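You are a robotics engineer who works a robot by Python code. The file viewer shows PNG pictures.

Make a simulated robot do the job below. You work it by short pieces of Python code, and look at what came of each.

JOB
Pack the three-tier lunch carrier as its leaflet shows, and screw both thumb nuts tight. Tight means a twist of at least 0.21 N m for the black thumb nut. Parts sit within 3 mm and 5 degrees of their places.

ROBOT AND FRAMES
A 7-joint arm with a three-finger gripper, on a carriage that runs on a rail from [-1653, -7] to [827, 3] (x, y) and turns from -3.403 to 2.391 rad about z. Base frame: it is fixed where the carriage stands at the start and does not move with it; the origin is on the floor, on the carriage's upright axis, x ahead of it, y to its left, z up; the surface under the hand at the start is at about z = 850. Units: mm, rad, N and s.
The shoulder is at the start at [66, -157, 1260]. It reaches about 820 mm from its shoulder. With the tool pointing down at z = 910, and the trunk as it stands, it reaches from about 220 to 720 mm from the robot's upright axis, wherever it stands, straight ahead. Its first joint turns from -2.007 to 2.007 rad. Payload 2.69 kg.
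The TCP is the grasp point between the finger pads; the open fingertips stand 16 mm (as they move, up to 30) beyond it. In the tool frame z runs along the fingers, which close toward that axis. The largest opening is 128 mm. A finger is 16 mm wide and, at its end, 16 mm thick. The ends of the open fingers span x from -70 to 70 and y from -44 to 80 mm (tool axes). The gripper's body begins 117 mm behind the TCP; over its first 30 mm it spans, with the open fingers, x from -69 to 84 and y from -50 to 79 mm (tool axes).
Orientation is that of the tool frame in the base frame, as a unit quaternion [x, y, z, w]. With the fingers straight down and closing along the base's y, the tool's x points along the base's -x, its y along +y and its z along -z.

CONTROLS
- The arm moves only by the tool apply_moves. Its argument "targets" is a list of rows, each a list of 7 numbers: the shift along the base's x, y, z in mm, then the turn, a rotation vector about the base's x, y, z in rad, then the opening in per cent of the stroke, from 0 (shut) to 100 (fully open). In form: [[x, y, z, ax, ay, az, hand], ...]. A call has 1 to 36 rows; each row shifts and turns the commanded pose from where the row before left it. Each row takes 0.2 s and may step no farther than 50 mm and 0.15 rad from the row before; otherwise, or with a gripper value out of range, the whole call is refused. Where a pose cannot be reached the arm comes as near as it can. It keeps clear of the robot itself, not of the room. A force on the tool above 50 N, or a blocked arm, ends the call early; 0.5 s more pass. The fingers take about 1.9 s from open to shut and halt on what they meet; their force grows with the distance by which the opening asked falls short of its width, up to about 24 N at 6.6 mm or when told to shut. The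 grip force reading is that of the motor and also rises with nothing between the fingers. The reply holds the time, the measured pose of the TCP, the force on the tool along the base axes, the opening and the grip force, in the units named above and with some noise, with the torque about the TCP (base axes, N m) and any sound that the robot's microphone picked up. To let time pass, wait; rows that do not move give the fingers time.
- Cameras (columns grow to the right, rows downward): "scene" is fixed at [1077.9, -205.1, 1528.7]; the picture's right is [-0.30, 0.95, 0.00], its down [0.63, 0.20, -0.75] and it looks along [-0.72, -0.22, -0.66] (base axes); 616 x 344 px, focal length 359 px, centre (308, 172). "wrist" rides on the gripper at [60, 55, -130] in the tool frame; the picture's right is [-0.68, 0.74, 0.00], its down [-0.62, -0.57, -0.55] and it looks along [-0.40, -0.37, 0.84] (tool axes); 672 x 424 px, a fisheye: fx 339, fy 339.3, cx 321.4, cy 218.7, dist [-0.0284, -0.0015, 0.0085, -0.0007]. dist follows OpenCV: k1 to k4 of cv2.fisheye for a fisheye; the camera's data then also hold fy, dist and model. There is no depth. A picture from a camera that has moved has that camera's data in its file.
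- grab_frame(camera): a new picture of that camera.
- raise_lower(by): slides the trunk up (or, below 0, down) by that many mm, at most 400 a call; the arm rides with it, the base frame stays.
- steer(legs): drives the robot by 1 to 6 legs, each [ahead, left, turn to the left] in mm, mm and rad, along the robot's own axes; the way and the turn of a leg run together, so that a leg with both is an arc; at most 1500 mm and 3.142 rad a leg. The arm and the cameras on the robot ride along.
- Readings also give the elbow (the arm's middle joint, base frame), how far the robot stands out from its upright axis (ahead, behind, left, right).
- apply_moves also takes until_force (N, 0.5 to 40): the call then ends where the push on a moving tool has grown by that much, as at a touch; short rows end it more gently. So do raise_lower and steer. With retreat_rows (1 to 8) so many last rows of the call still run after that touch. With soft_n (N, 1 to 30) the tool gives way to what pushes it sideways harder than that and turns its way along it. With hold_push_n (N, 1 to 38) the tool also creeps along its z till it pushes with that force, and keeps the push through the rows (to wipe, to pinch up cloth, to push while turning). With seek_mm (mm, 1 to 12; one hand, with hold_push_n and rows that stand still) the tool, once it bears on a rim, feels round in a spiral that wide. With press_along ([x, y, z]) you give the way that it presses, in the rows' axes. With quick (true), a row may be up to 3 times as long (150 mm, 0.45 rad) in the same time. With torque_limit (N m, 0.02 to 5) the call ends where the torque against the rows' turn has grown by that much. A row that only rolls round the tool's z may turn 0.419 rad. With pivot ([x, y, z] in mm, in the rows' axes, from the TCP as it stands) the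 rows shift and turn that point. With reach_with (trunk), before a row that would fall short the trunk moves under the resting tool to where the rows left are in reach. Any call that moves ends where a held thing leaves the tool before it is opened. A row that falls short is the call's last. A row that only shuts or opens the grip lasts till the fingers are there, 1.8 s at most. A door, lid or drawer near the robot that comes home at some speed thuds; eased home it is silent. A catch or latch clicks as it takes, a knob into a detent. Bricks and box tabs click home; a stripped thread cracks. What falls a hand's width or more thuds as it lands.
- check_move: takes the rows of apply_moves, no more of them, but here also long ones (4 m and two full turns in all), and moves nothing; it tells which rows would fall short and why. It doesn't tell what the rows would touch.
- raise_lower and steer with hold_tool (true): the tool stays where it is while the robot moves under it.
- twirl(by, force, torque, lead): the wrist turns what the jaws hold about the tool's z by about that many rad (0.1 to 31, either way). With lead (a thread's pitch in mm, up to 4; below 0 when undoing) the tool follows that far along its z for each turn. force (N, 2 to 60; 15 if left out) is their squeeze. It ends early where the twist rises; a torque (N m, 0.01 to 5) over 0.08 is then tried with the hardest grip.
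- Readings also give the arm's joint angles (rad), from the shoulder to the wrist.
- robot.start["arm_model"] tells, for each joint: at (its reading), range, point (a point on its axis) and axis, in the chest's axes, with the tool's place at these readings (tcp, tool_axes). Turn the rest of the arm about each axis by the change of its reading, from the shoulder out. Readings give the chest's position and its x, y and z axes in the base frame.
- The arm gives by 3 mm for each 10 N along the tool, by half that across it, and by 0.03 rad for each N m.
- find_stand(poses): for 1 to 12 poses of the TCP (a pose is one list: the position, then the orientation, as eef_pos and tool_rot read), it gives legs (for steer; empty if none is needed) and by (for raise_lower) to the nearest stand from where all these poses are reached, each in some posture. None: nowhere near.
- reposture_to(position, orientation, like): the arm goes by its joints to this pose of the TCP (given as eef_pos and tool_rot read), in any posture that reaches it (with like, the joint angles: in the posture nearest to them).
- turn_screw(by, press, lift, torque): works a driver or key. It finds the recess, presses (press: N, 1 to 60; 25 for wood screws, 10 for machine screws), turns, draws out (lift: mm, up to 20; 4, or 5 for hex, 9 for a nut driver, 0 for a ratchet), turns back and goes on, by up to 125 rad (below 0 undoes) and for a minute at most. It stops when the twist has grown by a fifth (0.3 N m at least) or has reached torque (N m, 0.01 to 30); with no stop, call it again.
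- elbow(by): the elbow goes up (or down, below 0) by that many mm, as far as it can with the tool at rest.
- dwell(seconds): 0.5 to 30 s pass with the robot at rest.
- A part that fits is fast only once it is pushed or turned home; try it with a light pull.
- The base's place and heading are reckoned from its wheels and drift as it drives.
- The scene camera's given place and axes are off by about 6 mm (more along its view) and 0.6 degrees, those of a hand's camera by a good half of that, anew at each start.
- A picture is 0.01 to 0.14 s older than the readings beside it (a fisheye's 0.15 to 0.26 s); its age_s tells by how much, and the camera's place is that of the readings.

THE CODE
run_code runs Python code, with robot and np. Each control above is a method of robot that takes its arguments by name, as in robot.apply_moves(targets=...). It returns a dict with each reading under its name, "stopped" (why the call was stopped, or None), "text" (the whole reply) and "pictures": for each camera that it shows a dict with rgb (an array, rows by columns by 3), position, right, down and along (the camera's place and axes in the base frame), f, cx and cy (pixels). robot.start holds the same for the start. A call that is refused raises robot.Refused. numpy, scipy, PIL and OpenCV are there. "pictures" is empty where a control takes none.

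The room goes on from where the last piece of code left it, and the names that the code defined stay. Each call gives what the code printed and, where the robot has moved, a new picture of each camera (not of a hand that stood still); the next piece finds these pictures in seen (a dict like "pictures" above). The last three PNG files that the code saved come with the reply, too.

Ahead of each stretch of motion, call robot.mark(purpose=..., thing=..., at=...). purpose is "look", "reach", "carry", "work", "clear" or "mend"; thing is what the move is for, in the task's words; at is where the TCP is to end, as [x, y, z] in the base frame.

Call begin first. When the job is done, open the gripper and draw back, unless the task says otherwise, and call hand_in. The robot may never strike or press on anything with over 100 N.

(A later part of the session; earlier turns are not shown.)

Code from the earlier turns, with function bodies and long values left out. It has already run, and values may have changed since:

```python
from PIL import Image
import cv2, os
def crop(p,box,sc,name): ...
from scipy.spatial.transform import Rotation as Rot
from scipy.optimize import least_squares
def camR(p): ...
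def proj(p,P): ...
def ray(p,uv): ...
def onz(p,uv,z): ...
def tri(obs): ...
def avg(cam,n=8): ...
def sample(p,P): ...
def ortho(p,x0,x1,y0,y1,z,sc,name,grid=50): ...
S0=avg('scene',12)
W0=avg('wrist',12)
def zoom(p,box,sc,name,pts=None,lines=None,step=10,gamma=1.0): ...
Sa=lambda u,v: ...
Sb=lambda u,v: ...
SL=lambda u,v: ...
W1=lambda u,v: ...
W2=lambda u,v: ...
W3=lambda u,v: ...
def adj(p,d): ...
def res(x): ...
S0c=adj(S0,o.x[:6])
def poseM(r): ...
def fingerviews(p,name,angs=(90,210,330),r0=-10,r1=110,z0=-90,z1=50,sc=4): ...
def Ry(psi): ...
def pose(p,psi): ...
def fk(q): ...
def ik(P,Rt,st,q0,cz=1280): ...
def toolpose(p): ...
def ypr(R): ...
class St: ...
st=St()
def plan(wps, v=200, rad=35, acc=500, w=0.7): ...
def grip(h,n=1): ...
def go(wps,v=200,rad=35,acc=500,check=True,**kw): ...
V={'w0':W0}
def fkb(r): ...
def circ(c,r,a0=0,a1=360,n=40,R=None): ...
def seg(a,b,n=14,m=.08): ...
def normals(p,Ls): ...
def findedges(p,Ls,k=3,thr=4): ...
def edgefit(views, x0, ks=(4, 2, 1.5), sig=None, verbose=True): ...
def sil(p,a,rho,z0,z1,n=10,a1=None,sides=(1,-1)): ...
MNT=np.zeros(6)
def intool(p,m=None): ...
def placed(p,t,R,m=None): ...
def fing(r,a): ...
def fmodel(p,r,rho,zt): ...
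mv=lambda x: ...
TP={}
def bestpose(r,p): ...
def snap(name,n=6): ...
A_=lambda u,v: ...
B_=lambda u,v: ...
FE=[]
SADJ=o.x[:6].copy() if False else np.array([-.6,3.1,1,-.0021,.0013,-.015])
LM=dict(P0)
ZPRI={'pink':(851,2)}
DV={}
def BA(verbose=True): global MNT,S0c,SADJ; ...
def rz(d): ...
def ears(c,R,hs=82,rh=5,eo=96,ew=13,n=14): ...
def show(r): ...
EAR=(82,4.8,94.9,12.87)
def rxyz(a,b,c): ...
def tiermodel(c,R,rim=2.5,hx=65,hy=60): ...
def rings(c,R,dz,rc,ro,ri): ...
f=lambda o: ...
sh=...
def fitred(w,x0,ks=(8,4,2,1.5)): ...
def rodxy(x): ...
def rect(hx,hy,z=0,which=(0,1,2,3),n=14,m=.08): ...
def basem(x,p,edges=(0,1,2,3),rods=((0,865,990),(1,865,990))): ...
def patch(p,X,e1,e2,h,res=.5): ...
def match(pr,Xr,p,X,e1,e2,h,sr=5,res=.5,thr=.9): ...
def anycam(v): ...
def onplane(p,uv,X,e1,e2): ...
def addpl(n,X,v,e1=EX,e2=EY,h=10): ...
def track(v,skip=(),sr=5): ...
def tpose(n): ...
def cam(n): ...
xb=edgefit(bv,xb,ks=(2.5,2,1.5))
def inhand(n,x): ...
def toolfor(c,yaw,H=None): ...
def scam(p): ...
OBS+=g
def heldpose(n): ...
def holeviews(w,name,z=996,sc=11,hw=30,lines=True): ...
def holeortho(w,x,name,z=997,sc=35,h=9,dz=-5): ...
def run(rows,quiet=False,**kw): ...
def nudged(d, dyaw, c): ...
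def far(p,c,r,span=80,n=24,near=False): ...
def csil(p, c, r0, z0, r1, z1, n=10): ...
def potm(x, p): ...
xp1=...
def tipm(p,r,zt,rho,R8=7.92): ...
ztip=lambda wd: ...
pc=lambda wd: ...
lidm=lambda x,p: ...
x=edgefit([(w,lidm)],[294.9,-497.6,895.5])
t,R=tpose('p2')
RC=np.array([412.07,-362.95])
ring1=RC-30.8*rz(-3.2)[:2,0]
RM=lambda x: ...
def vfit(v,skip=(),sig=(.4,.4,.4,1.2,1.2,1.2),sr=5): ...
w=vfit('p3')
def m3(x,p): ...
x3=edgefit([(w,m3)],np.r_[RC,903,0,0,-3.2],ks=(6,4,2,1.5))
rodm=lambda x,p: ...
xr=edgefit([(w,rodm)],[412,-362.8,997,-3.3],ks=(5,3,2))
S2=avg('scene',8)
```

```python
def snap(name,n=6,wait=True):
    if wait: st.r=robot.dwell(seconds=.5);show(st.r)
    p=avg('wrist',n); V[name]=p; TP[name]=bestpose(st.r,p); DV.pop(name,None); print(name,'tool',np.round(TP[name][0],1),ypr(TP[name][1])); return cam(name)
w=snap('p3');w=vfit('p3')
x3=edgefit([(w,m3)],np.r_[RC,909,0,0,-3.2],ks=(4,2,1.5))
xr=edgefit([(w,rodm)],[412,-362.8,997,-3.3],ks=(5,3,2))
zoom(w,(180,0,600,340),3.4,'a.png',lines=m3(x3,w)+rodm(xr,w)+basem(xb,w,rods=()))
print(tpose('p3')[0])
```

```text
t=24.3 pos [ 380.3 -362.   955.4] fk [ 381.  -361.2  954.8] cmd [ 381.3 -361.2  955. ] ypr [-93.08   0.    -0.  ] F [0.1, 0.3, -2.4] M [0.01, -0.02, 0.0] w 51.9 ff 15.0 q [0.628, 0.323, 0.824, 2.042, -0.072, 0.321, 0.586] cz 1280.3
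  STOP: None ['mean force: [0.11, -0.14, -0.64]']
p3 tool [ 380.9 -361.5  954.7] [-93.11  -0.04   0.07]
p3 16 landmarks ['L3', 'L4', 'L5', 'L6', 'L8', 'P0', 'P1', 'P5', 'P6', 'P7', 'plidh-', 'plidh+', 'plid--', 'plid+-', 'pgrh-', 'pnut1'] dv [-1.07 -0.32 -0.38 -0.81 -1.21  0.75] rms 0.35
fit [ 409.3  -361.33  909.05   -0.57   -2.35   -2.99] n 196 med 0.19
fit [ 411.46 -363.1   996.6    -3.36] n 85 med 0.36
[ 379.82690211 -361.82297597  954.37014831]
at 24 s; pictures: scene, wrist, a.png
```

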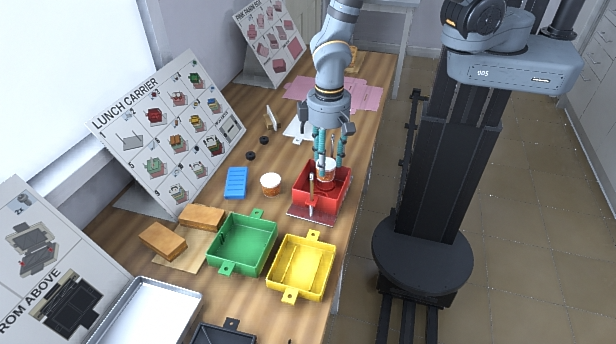

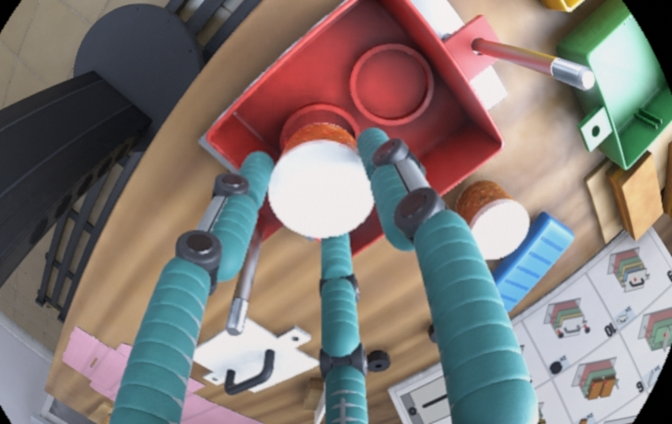

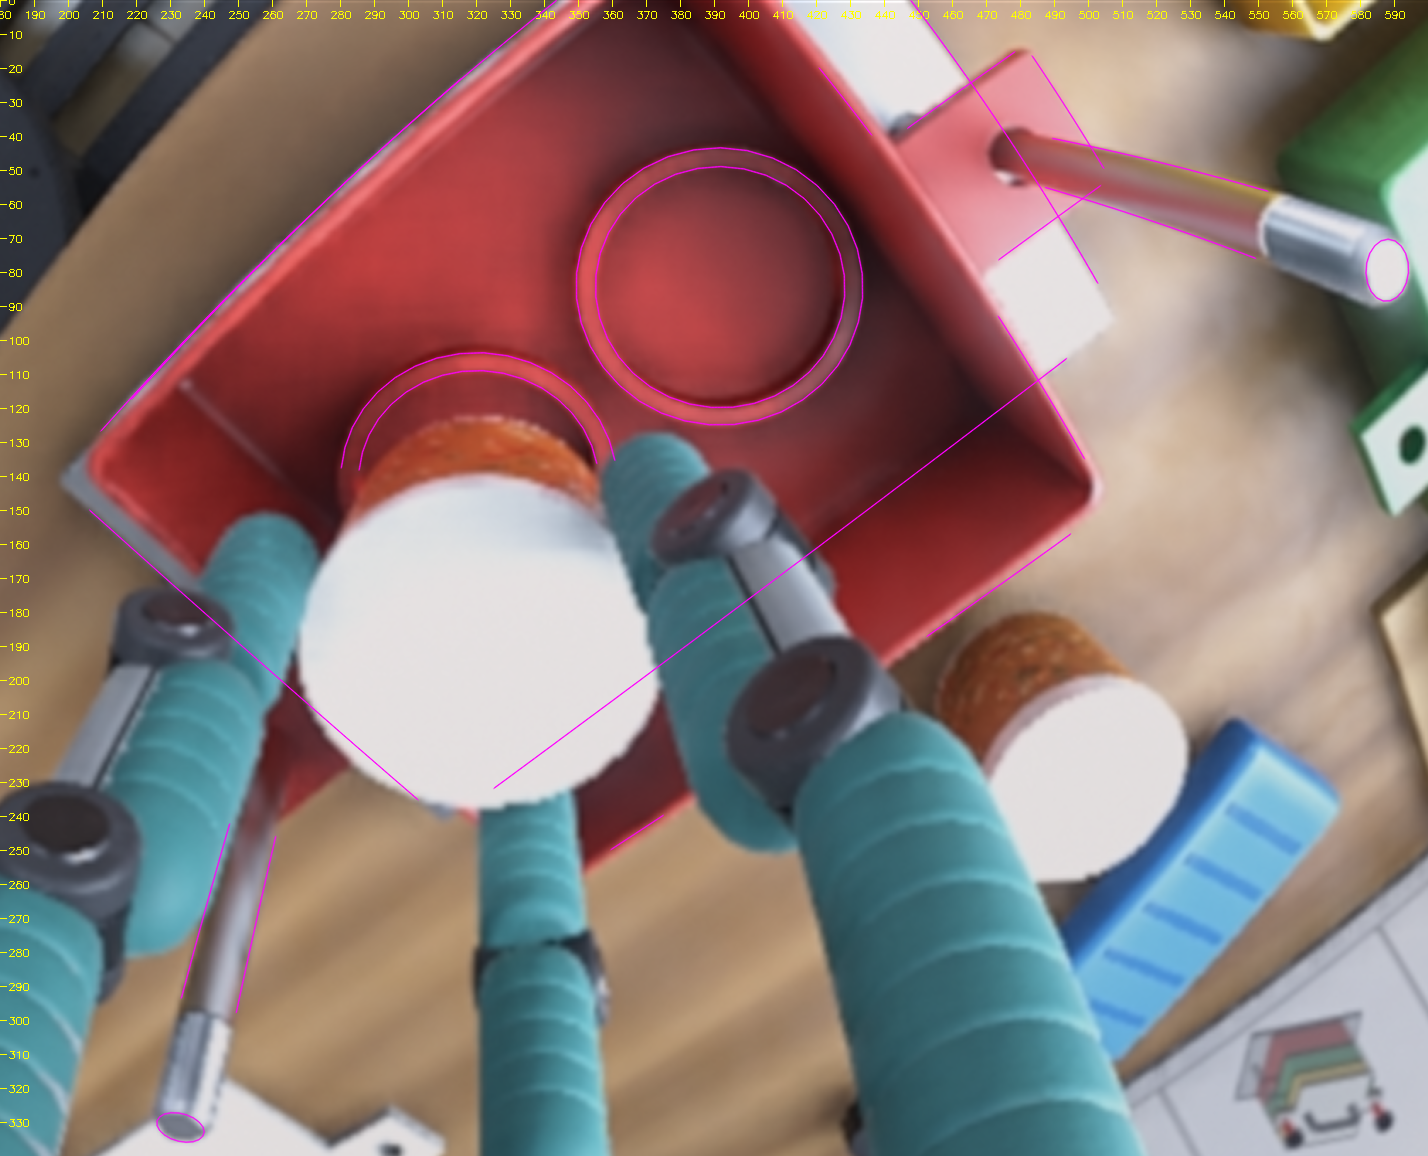

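```python
import inspect
STALE={'r1','r2','r4','r5','r6','p1'}
def BA():
    global MNT,SADJ,S0c
    from scipy.sparse import lil_matrix
    cnt={}
    for v,n,uv,sg in OBS: cnt[n]=cnt.get(n,0)+1
    ns=[n for n in cnt if cnt[n]>1];vs=sorted({v for v,*_ in OBS if v!='S'})
    G={v:[(ns.index(n),uv,sg) for vv,n,uv,sg in OBS if vv==v and n in ns] for v in vs+['S']}
    G={v:(np.array([g[0] for g in G[v]]),np.array([g[1] for g in G[v]]),np.array([g[2] for g in G[v]])) for v in G}
    k0=14+6*len(vs);sc=np.array([1,1,1,1e-3,1e-3,1e-3])
    def res(x,parts=False):
        m=x[:6]*sc;X=x[k0:].reshape(-1,3);e=[(x[:6]-[0,0,2.1,0,0,0])/[2.5,2.5,.5,5,5,5],x[6:12]/[5,5,5,9,9,9],(x[12:14]-8)/.3]
        for wd,zt,(Q,N,ok) in FE:
            p=intool(W0,m);e.append((((proj(p,np.concatenate(fmodel(p,wd/2+x[12],x[13],zt)))-Q)*N).sum(1))[ok]/1.0)
        out={}
        for i,v in enumerate(vs+['S']):
            if v=='S':p=adj(S0,x[6:12]*sc)
            else:
                d=x[14+6*i:20+6*i];e.append(d/([.7,.7,1.5,1,1,2] if v in STALE else [.35,.35,.35,.8,.8,.8]));p=placed(V[v],TP[v][0]+d[:3],Rot.from_rotvec(d[3:]*1e-3).as_matrix()@TP[v][1],m)
            I,UV,SG=G[v];rr=proj(p,X[I])-UV;out[v]=rr;e.append((rr/SG[:,None]).ravel())
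        e.append([(X[ns.index(n),2]-z)/s for n,(z,s) in ZPRI.items() if n in ns])
        zp=np.array([X[ns.index(n),2] for n in ns if n[0]=='P']);e.append((zp-zp.mean())/.5)
        return out if parts else np.concatenate(e)
    o=least_squares(res,np.r_[MNT/sc,SADJ/sc,8.1,8,np.zeros(6*len(vs)),np.array([LM[n] for n in ns]).ravel()],loss='soft_l1',ftol=1e-5)
    MNT=o.x[:6]*sc;SADJ=o.x[6:12]*sc;S0c=adj(S0,SADJ);LM.update(zip(ns,o.x[k0:].reshape(-1,3)))
    sd=np.sqrt(np.diag(np.linalg.inv(o.jac.T@o.jac)))
    print('mount',np.round(o.x[:6],2),'+-',np.round(sd[:6],2),'scene',np.round(o.x[6:12],1),np.round(o.x[12:14],2),'cost',round(o.cost,1),'pink z',np.round(LM['P1'][2],1))
    for i,v in enumerate(vs): DV[v]=o.x[14+6*i:20+6*i]
    for v,rr in res(o.x,True).items(): print(v,len(rr),'rms',np.round(np.sqrt((rr**2).mean()),2),np.round(DV.get(v,0),1),[(ns[i],np.round(q,1)) for i,q in zip(G[v][0],rr) if np.hypot(*q)>1.3])
for v in('r3','r7','r9','p1','p2','p3'): OBS+=track(v)
BA()
def shape_top(s):
    rim,hx,hy,dz,rc,ro,ri=s
    return ears(np.zeros(3),np.eye(3),*EAR)+[seg((-hx,-52,rim),(-hx,-16,rim)),seg((-hx,16,rim),(-hx,52,rim)),seg((hx,-52,rim),(hx,-16,rim)),seg((-20,-hy,rim),(14,-hy,rim))]+rings(np.zeros(3),np.eye(3),dz,rc,ro,ri)
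def shape_p3(s):
    rim,hx,hy,dz,rc,ro,ri=s
    return ears(np.zeros(3),np.eye(3),*EAR)[1:4]+[seg((hx,-52,rim),(hx,-16,rim)),seg((hx,15,rim),(hx,30,rim),6),seg((20,-hy,rim),(58,-hy,rim),10),seg((-35,-hy,rim),(-50,-hy,rim),10),seg((-55,hy,rim),(30,hy,rim)),seg((-hx,36,rim),(-hx,54,rim))]+[circ((rc,0,dz),r,n=36) for r in(ro,ri)]+[circ((-rc,0,dz),r,-30,130,n=18) for r in(ro,ri)]
put=lambda L,x:[l@rz(x[3]).T+x[:3] for l in L]
xx=edgefit([(cam('r1'),lambda x,p:put(shape_top(x[:7]),x[7:11])),(cam('r2'),lambda x,p:put(shape_top(x[:7]),x[11:15])),(cam('p3'),lambda x,p:put(shape_p3(x[:7]),x[15:19]))],[3.5,64.3,59.5,-42,31.3,27.8,24.2,128,-338.5,901,.6,127.5,-338.3,901,.6,411.8,-363,909.5,-3.2],ks=(3,2,1.5))
SH=xx[:7];w=cam('p3');t,R=tpose('p3');print('tool',t,ypr(R),'ring',xx[15:17]-SH[4]*rz(xx[18])[:2,0])
xr=edgefit([(w,rodm)],[412,-362.8,997,-3.3],ks=(3,2))
zoom(w,(180,0,520,270),4,'a.png',lines=put(shape_p3(SH),xx[15:19])+[circ(t+R@[0,0,17],26.3),circ(t+R@[0,0,61.5],23.5)])
```

```text
mount [-0.19 -0.59  2.14  1.16  0.03 -4.86] +- [0.23 0.21 0.5  1.02 1.06 1.13] scene [  4.9   5.    3.    2.5   3.6 -11.5] [8.08 7.92] cost 102.4 pink z 850.1
p1 14 rms 0.22 [1.4 0.9 1.7 1.2 1.1 7.7] []
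p2 12 rms 0.1 [-0.3 -0.4 -0.5 -0.2 -0.6 -0.7] []
p3 16 rms 0.26 [-0.4 -0.2 -0.2 -0.1 -0.5  0.3] []
r1 29 rms 0.37 [-0.3  0.1 -0.1  0.4  0.3 -0. ] [('Lg2', array([0.3, 1.3])), ('div+', array([-0.7, -1.7]))]
r2 16 rms 0.21 [ 0.1  0.1  0.1  0.6  1.3 -0.1] []
r3 16 rms 0.4 [ 0.1  0.3 -0.   0.2  0.4  0.1] [('plid++', array([ 0.2, -2. ]))]
r4 15 rms 0.13 [ 0.7 -0.4 -1.3 -1.5 -0.8 -0.2] []
r5 19 rms 0.19 [-0.4  0.4 -1.1  0.2  1.3 -1.4] []
r6 17 rms 0.12 [ 0.7 -0.   1.1  0.4 -1.8 -1.8] []
r7 16 rms 0.13 [ 0.1 -0.2  0.1 -0.6 -1.   0.3] []
r9 13 rms 0.31 [-0.2  0.2  0.1  0.1  0.7  0.3] []
w0 70 rms 0.17 [ 0.3  0.   0.7 -0.2 -1.  -0. ] []
S 71 rms 0.21 0 []
fit [   6.36   62.28   58.31  -39.67   30.85   27.38   23.81  127.31 -338.28  900.87    0.69  127.31 -338.26  900.76    0.69  411.38 -361.71  909.8    -3.39] n 880 med 0.13
tool [ 380.5356268  -361.65783676  954.57382869] [-93.1   -0.07   0.07] ring [ 380.5834189  -359.89040496]
fit [ 412.17 -362.91  996.1    -3.34] n 86 med 0.31
at 24 s; pictures: a.png
```

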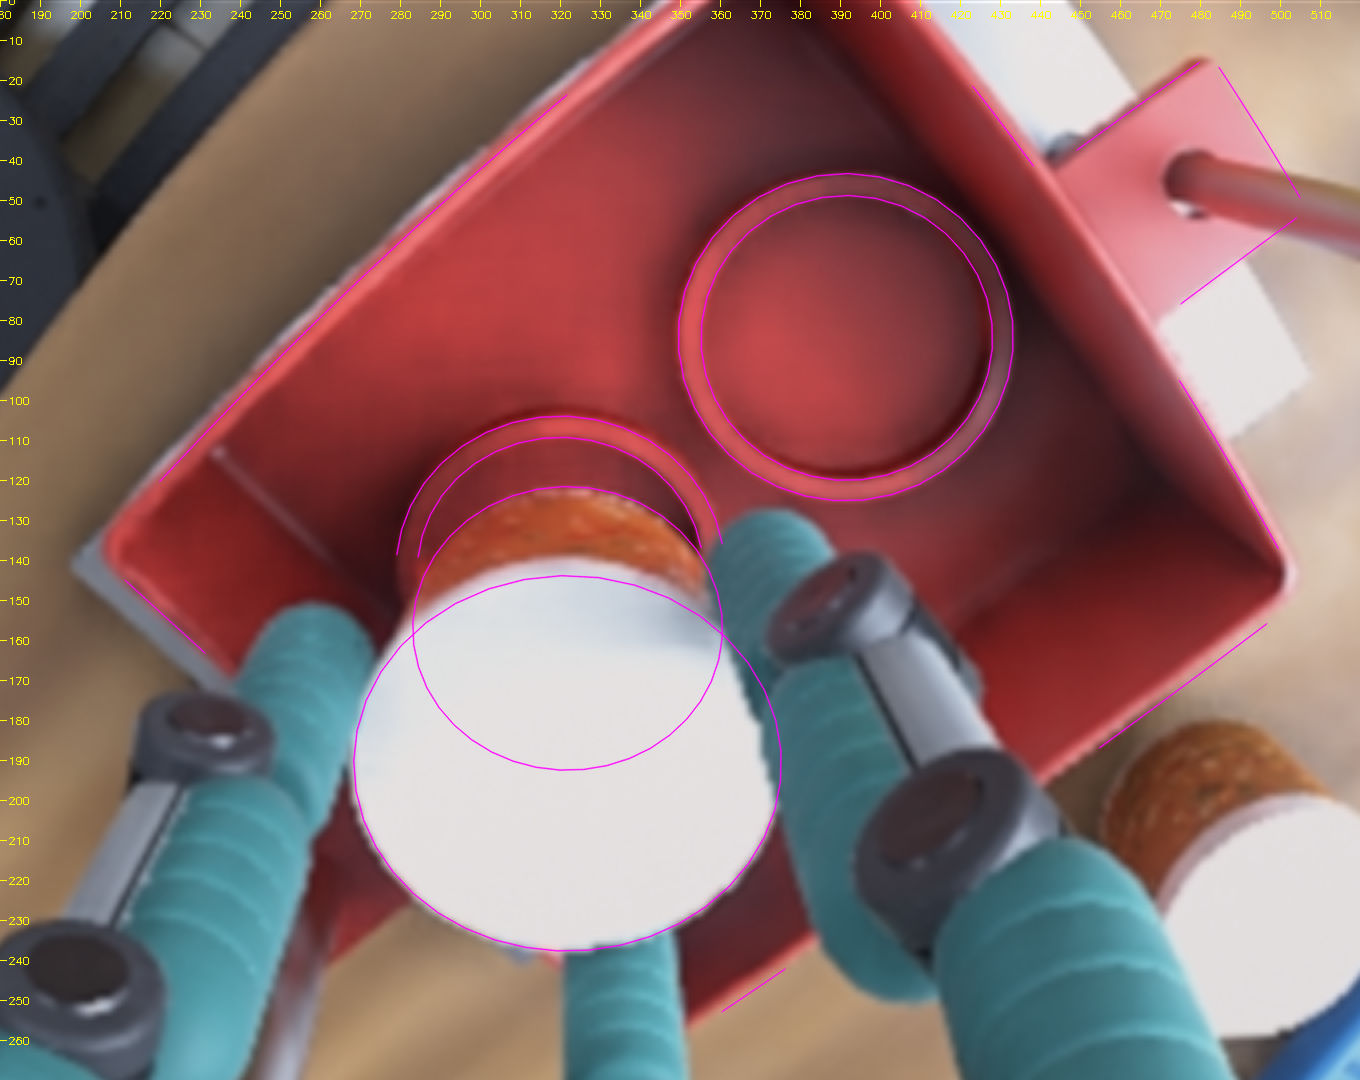

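```python
go([(st.p+[0,1.2,-20.5],)],v=60)
w=snap('p4');t,R=tpose('p4')
rg2=lambda x,p:put([circ((SH[4],0,0),r,n=36) for r in SH[5:7]]+[circ((-SH[4],0,0),r,0,100,n=18) for r in SH[5:6]],x)
x=edgefit([(w,rg2)],[411.5,-362,870,-3.3]);print('ring1',x[:2]-SH[4]*rz(x[3])[:2,0],'pot bottom',t+R@[0,0,62])
c=t+R@[0,0,62]
im=ortho(w,c[0]-35,c[0]+95,c[1]-35,c[1]+35,870,11,None,0);cv2.circle(im,(385,385),int(23.8*11),(0,255,255),1);cv2.circle(im,(385,385),int(27.4*11),(0,255,255),1);Image.fromarray(im).save('a.png')
zoom(w,(260,85,390,175),10,'b.png')
```

```text
t=25.3 pos [ 381.4 -360.   934.1] fk [ 382.2 -359.3  934.2] cmd [ 381.3 -360.   934.5] ypr [-93.24  -0.09   0.24] F [0.0, 0.5, -1.4] M [-0.02, 0.0, 0.0] w 51.9 ff 14.4 q [0.62, 0.328, 0.89, 2.028, -0.054, 0.26, 0.6] cz 1280.3
t=25.8 pos [ 381.4 -360.1  934.3] fk [ 382.3 -359.3  934.2] cmd [ 381.3 -360.   934.5] ypr [-93.08  -0.17   0.16] F [0.3, 1.2, -0.3] M [-0.02, -0.02, 0.01] w 51.9 ff 14.5 q [0.62, 0.328, 0.89, 2.028, -0.054, 0.26, 0.6] cz 1280.3
  STOP: None ['mean force: [-0.12, 0.04, -1.26]']
p4 tool [ 381.6 -359.7  933.8] [-93.09  -0.08   0.15]
fit [ 411.96 -361.61  869.61   -3.09] n 87 med 0.1
ring1 [ 381.15529129 -359.94478172] pot bottom [ 381.70436109 -359.54913376  871.84394635]
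at 26 s; pictures: scene, wrist, a.png, b.png
```

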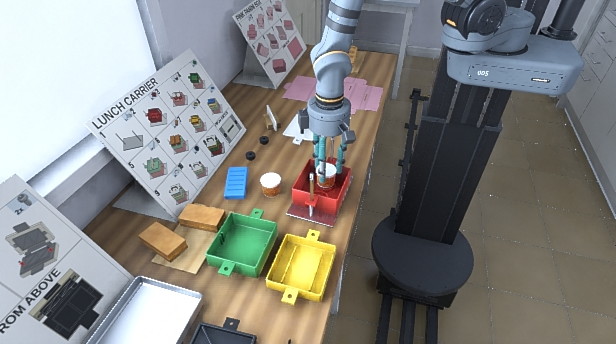

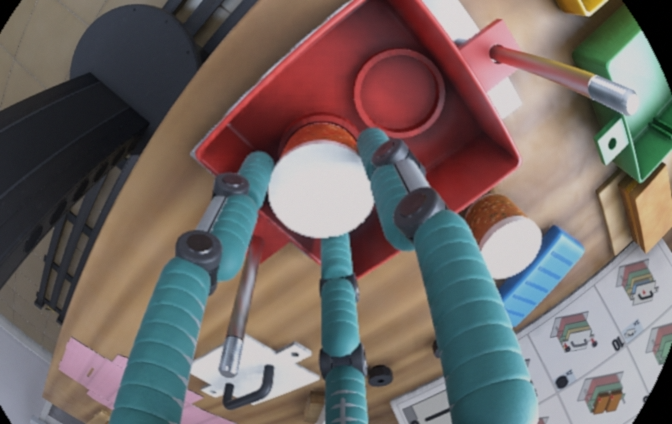

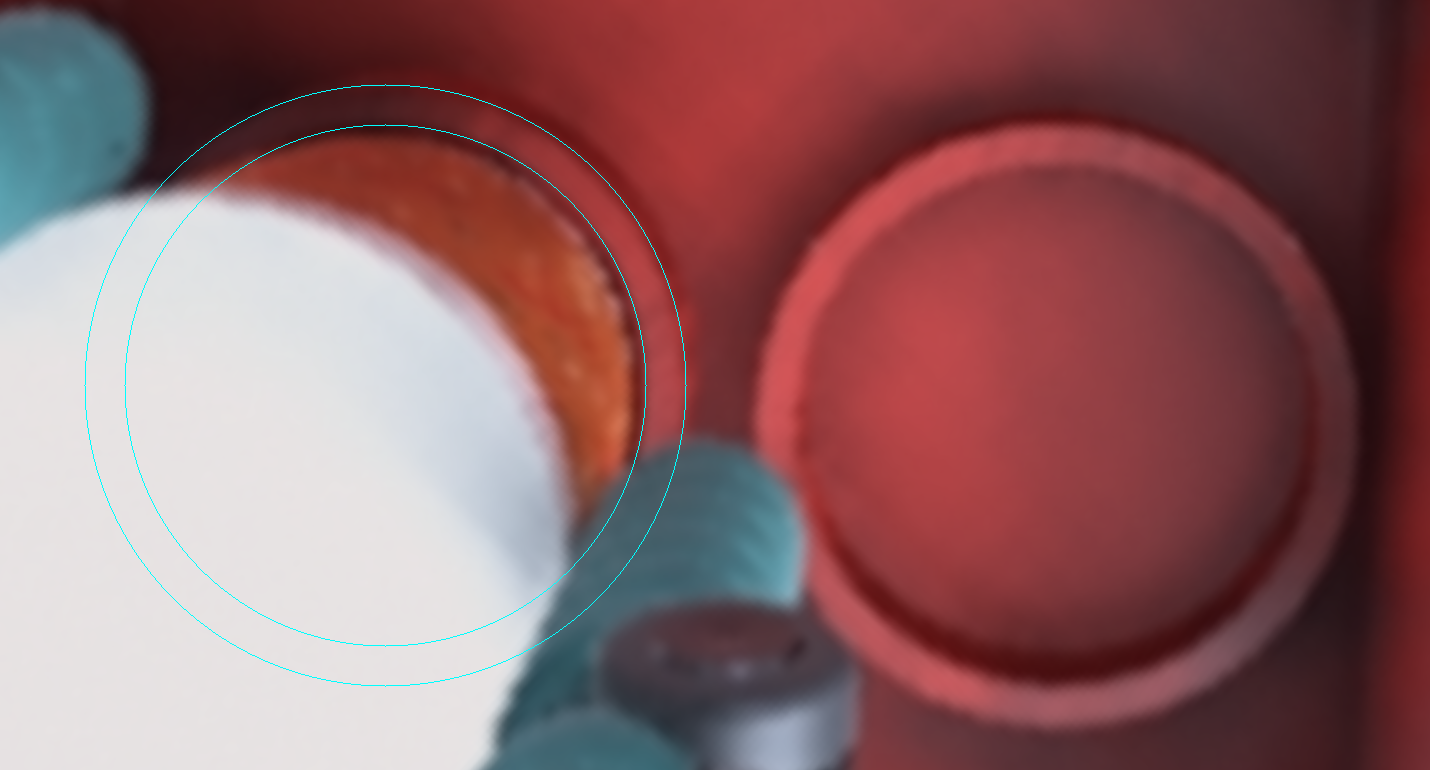

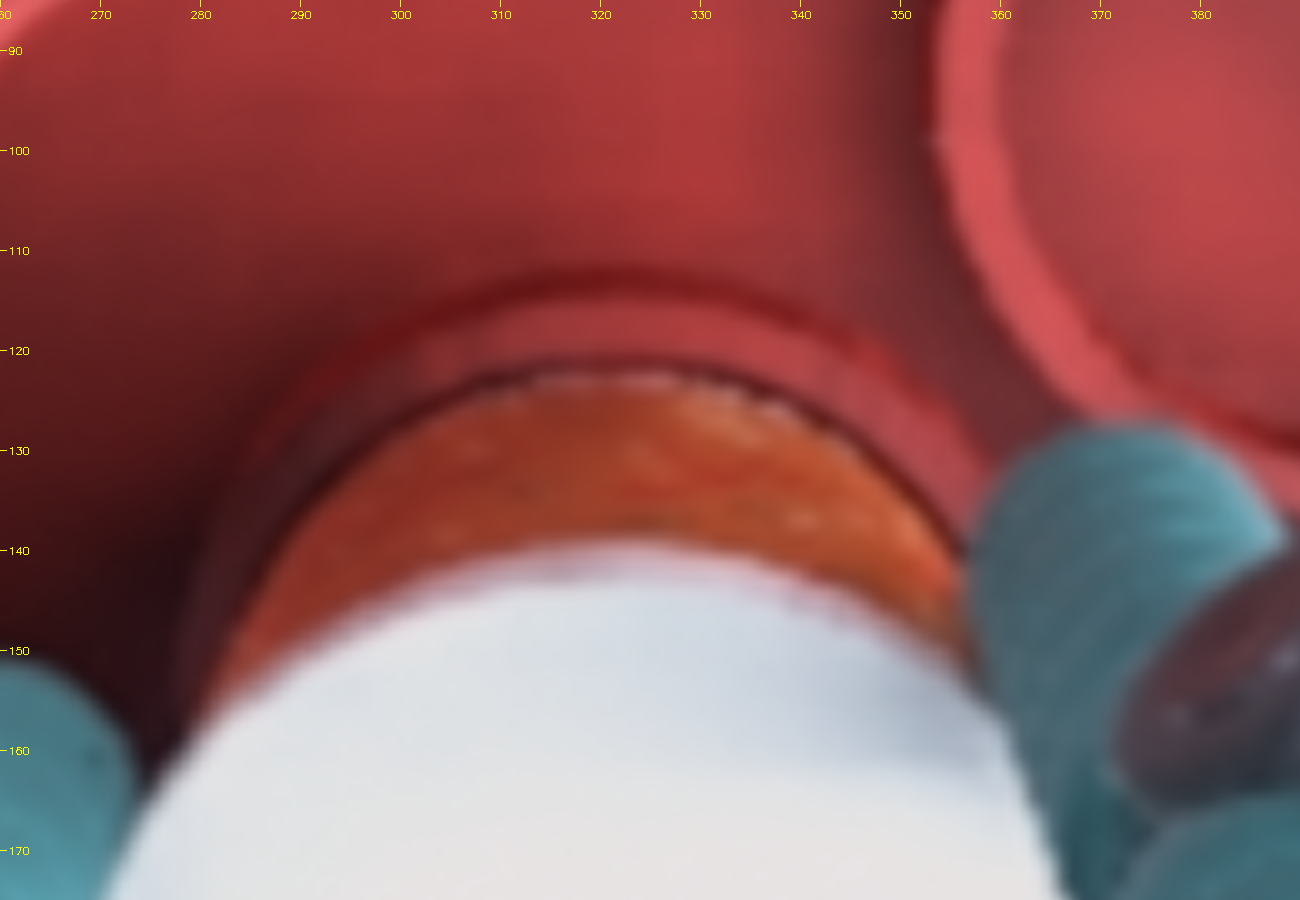

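```python
h=st.h
run([[-.4,-.3,-1.5,0,0,0,h]]+[[0,0,-3,0,0,0,h]]*5,until_force=5)
w=snap('p5');zoom(w,(240,85,410,250),7,'b.png')
```

```text
t=27.5 pos [ 380.6 -361.6  924.6] fk [ 381.4 -360.5  924.4] cmd [ 380.9 -360.3  924.5] ypr [-93.08  -0.17   0.16] F [0.7, -0.8, -0.4] M [-0.03, 0.01, -0.03] w 51.9 ff 14.1 q [0.62, 0.332, 0.923, 2.016, -0.047, 0.234, 0.602] cz 1280.3
  STOP: stopped in row 6: the force on the tool changed by as much as was asked; the commanded pose now lies on the row's line, as far along as the tool got ["stopped in row 6: the force on the tool changed by as much as was asked; the commanded pose now lies on the row's line, as far along as the tool got"]
t=28.0 pos [ 380.6 -361.6  924.6] fk [ 381.5 -360.6  924.3] cmd [ 380.9 -360.3  924.5] ypr [-93.08  -0.17   0.16] F [0.5, -0.3, 0.4] M [0.0, -0.01, 0.02] w 51.9 ff 14.4 q [0.62, 0.332, 0.923, 2.016, -0.047, 0.234, 0.602] cz 1280.3
  STOP: None ['mean force: [0.32, -0.56, 0.57]']
p5 tool [ 380.8 -361.1  924.2] [-93.08  -0.12   0.13]
at 28 s; pictures: scene, wrist, b.png
```

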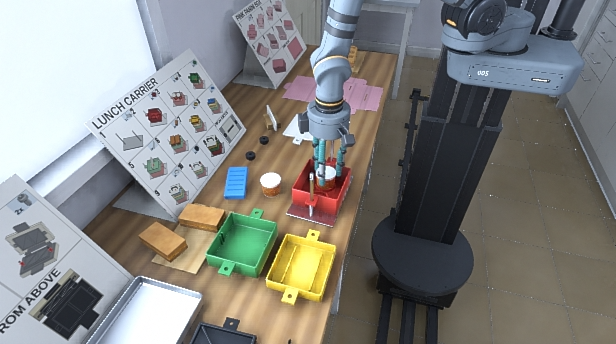

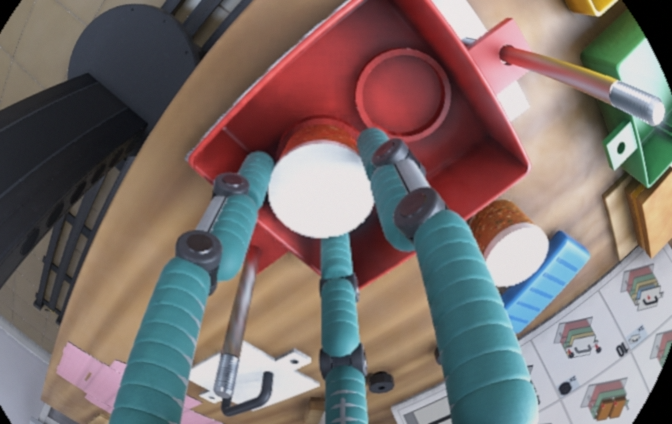

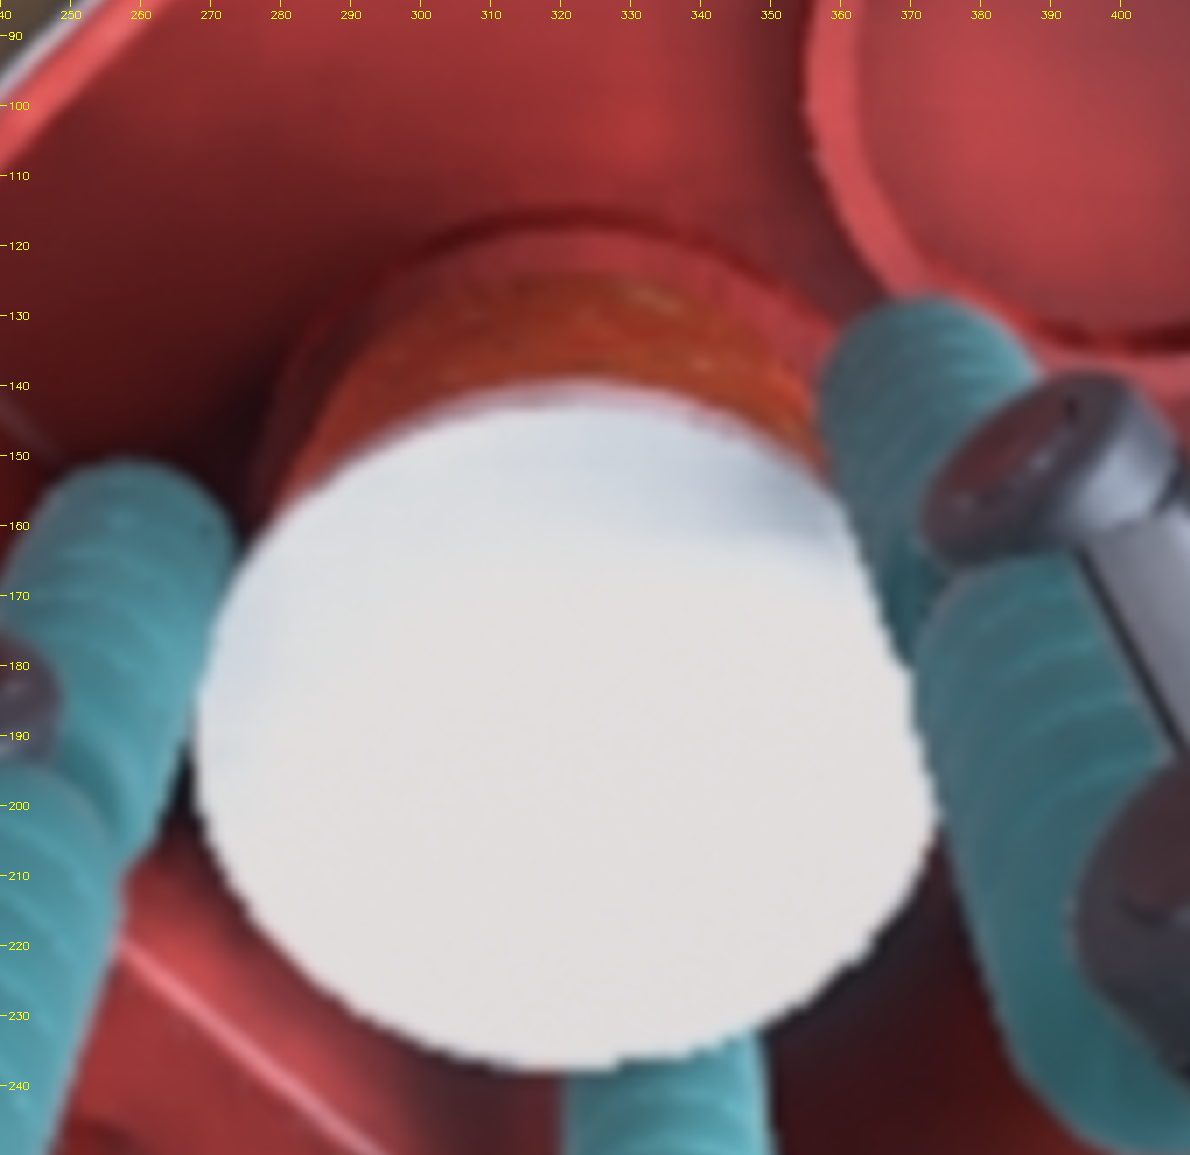

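```python
robot.mark(purpose='clear',thing='first pot',at=[381,-360,958])
grip(pc(58.5))
robot.mark(purpose='reach',thing='second pot',at=[436.3,-496.3,919])
go([((380.9,-360.3,960),),((400,-410,960),-82,pc(66)),((436.3,-496.3,955),-33.2,pc(70)),((436.3,-496.3,919.2),)],v=140,rad=18)
w=snap('q1');t,R=tpose('q1')
lidm=lambda x,p:[far(p,x[:3],26.3,95),far(p,x[:3]-[0,0,6.2],26.3,55,near=True)]
x=edgefit([(w,lidm)],[436.3,-496.3,895.5]);print(R.T@(x-t))
```

```text
t=28.5 pos [ 380.6 -361.6  924.6] fk [ 381.5 -360.6  924.3] cmd [ 380.9 -360.3  924.5] ypr [-93.08  -0.17   0.16] F [0.8, -1.1, -0.5] M [0.0, 0.06, 0.02] w 58.4 ff 0.0 q [0.62, 0.332, 0.923, 2.016, -0.047, 0.234, 0.602] cz 1280.3
  STOP: None ['mean force: [0.18, 0.1, 0.16]']
t=31.4 pos [ 435.6 -496.3  918.8] fk [ 436.4 -495.8  918.9] cmd [ 436.3 -496.3  919.2] ypr [-33.35   0.11   0.03] F [-0.9, -0.5, -0.8] M [-0.04, -0.06, 0.02] w 68.3 ff 0.0 q [0.894, 0.038, 1.22, 1.175, -0.23, 0.871, -0.576] cz 1280.4
t=31.9 pos [ 435.8 -496.2  919. ] fk [ 437.  -496.9  920. ] cmd [ 436.3 -496.3  919.2] ypr [-33.46   0.    -0.  ] F [0.1, 0.4, -0.2] M [-0.01, 0.0, -0.01] w 68.3 ff 0.0 q [0.894, 0.038, 1.216, 1.178, -0.23, 0.867, -0.574] cz 1280.3
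  STOP: None ['mean force: [0.2, -0.18, -0.06]']
q1 tool [ 436.6 -496.7  919.3] [-33.44  -0.02  -0.09]
fit [ 438.08 -499.15  892.61] n 48 med 0.34
[-2.54749793 -1.19336398 26.68071036]
at 32 s; pictures: scene, wrist
```

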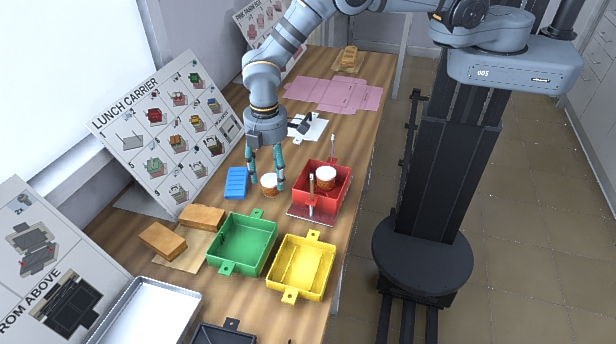

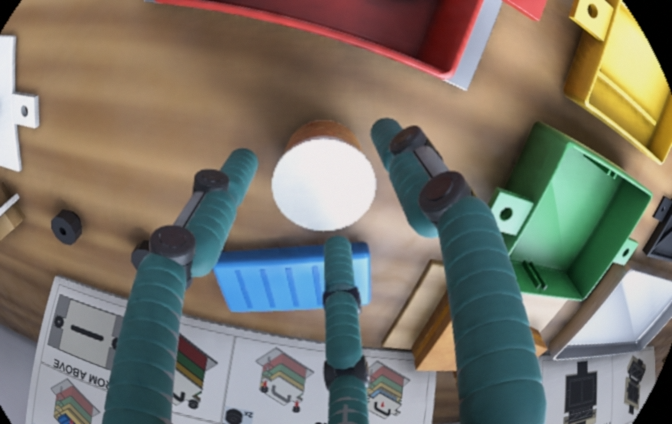

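```python
x=edgefit([(w,lambda x,p:[circ(x[:3],26.3)])],[436.3,-496.3,895.5]);print(R.T@(x-t))
grip(pc(46))
w=snap('q2');t,R=tpose('q2')
for n in('p3','p5','q2'):
    x=edgefit([(intool(V[n]),lambda x,p:[far(p,[0,0,x[0]],26.3,70)])],[17 if n!='q2' else 23.5])
zoom(intool(V['q2']),(240,85,410,250),7,'b.png',lines=[circ([0,0,x[0]],26.3),circ([0,0,x[0]+44.5],23.5)])
```

```text
fit [ 437.21 -495.82  896.88] n 40 med 0.1
[ 0.0107496   1.10695678 22.4037428 ]
t=33.0 pos [ 435.8 -496.2  919.1] fk [ 437.2 -496.2  920. ] cmd [ 436.3 -496.3  919.2] ypr [-32.99  -0.08  -0.14] F [-0.5, 1.0, 0.1] M [0.02, -0.01, 0.01] w 52.3 ff 21.0 q [0.894, 0.037, 1.216, 1.178, -0.23, 0.869, -0.581] cz 1280.3
  STOP: None ['mean force: [-0.07, 0.04, 0.35]']
t=33.5 pos [ 435.8 -496.2  919.1] fk [ 437.2 -496.2  920. ] cmd [ 436.3 -496.3  919.2] ypr [-32.99  -0.08  -0.14] F [-0.4, 0.0, 0.7] M [0.0, 0.02, 0.0] w 52.3 ff 20.6 q [0.894, 0.037, 1.216, 1.178, -0.23, 0.869, -0.581] cz 1280.3
  STOP: None ['mean force: [0.44, 0.33, 0.38]']
q2 tool [ 436.7 -496.7  919.6] [-32.99   0.    -0.16]
fit [16.77] n 24 med 0.1
fit [16.75] n 24 med 0.12
fit [24.63] n 24 med 0.1
at 34 s; pictures: scene, wrist, b.png
```

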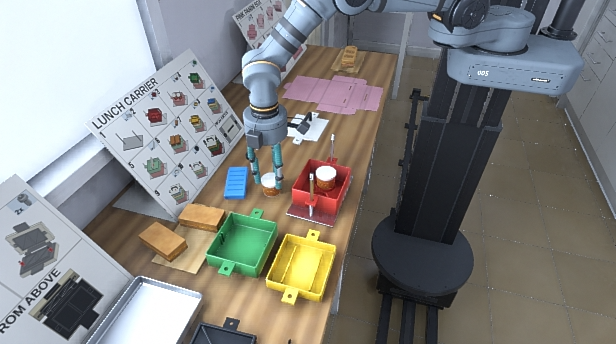

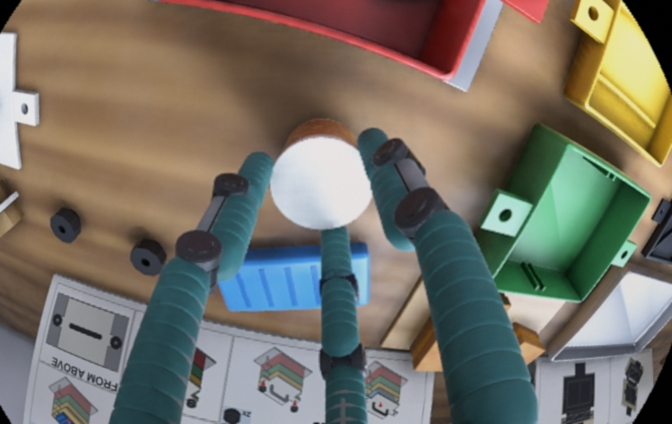

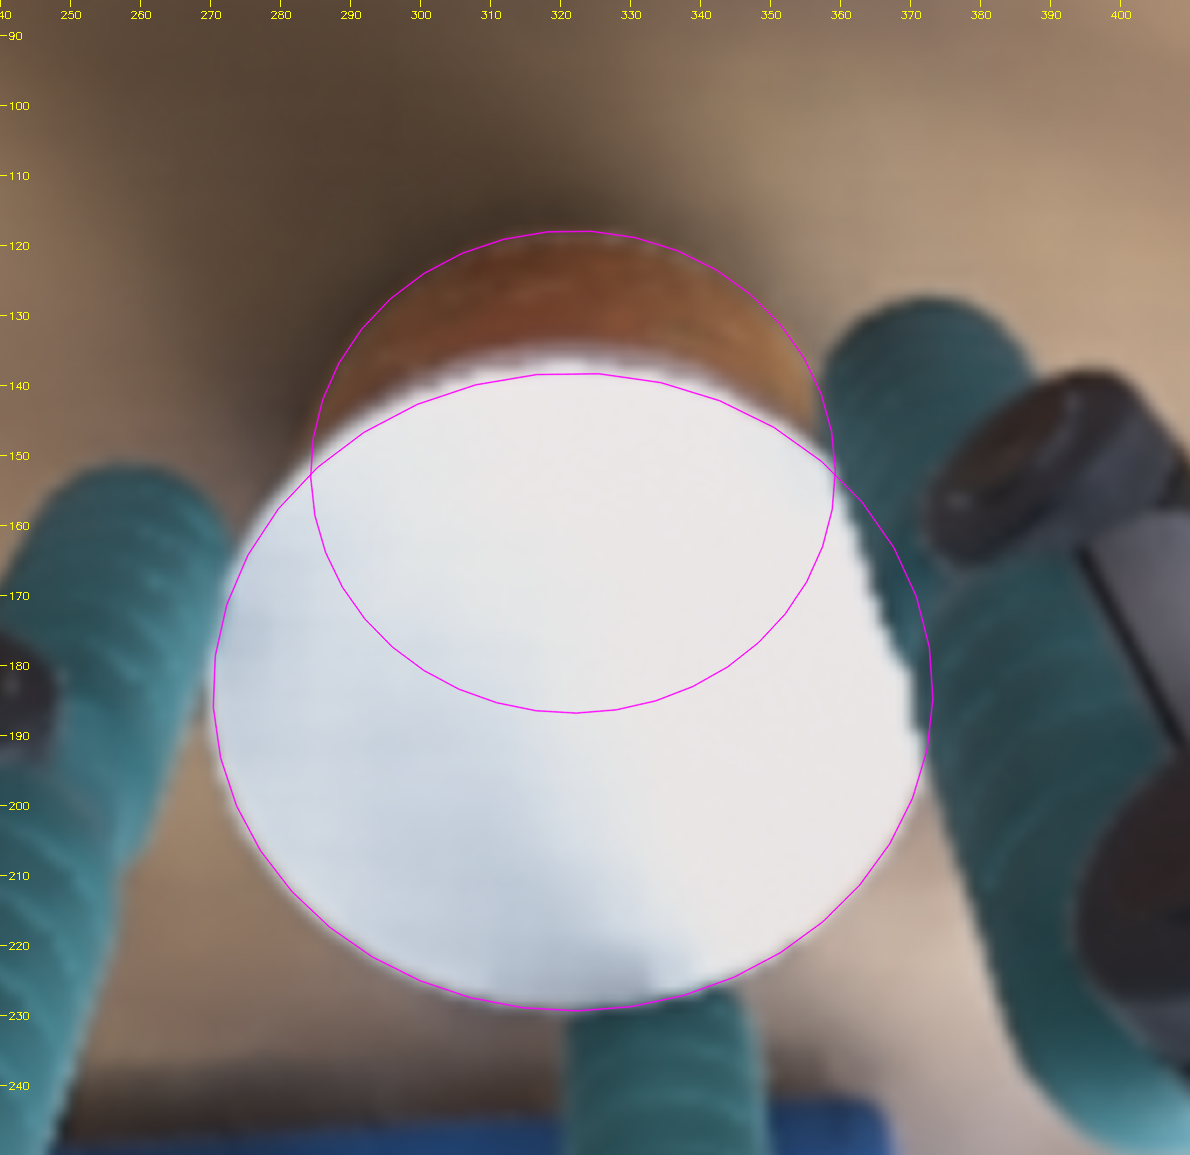

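```python
robot.mark(purpose='carry',thing='second pot',at=[442.5,-363.6,937])
go([((436.3,-496.3,965),),((438,-455,991),),((442.5,-363.6,991),),((442.5,-363.6,943.5),)],v=120,rad=28,acc=350)
w=snap('q3');t,R=tpose('q3')
x=edgefit([(intool(V['q3']),lambda x,p:[far(p,[0,0,x[0]],26.3,70)])],[24.6])
c=t+R@[0,0,69.3];print(c)
im=ortho(w,c[0]-95,c[0]+35,c[1]-35,c[1]+35,869.6,11,None,0);cv2.circle(im,(1045,385),int(23.8*11),(0,255,255),1);cv2.circle(im,(1045,385),int(27.4*11),(0,255,255),1);Image.fromarray(im).save('a.png')
zoom(w,(260,85,390,175),10,'b.png',gamma=.7)
```

```text
t=36.2 pos [ 442.2 -363.8  945.1] fk [ 442.3 -363.1  943. ] cmd [ 442.5 -363.6  943.5] ypr [-32.99  -0.08  -0.14] F [-0.5, -0.4, -0.8] M [-0.02, -0.01, -0.03] w 52.3 ff 20.8 q [0.724, 0.052, 0.922, 1.834, -0.117, 0.447, -0.311] cz 1280.3
t=36.7 pos [ 442.2 -363.8  945.1] fk [ 442.4 -363.2  943. ] cmd [ 442.5 -363.6  943.5] ypr [-32.99  -0.08  -0.14] F [0.2, 0.2, -1.1] M [0.0, 0.02, 0.0] w 52.3 ff 20.3 q [0.724, 0.052, 0.922, 1.834, -0.117, 0.447, -0.311] cz 1280.3
  STOP: None ['mean force: [0.1, 0.13, -0.97]']
q3 tool [ 442.2 -363.9  943.4] [-32.93   0.03  -0.09]
fit [24.47] n 24 med 0.12
[ 442.14115223 -363.96662446  874.14643023]
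at 37 s; pictures: scene, wrist, a.png, b.png
```

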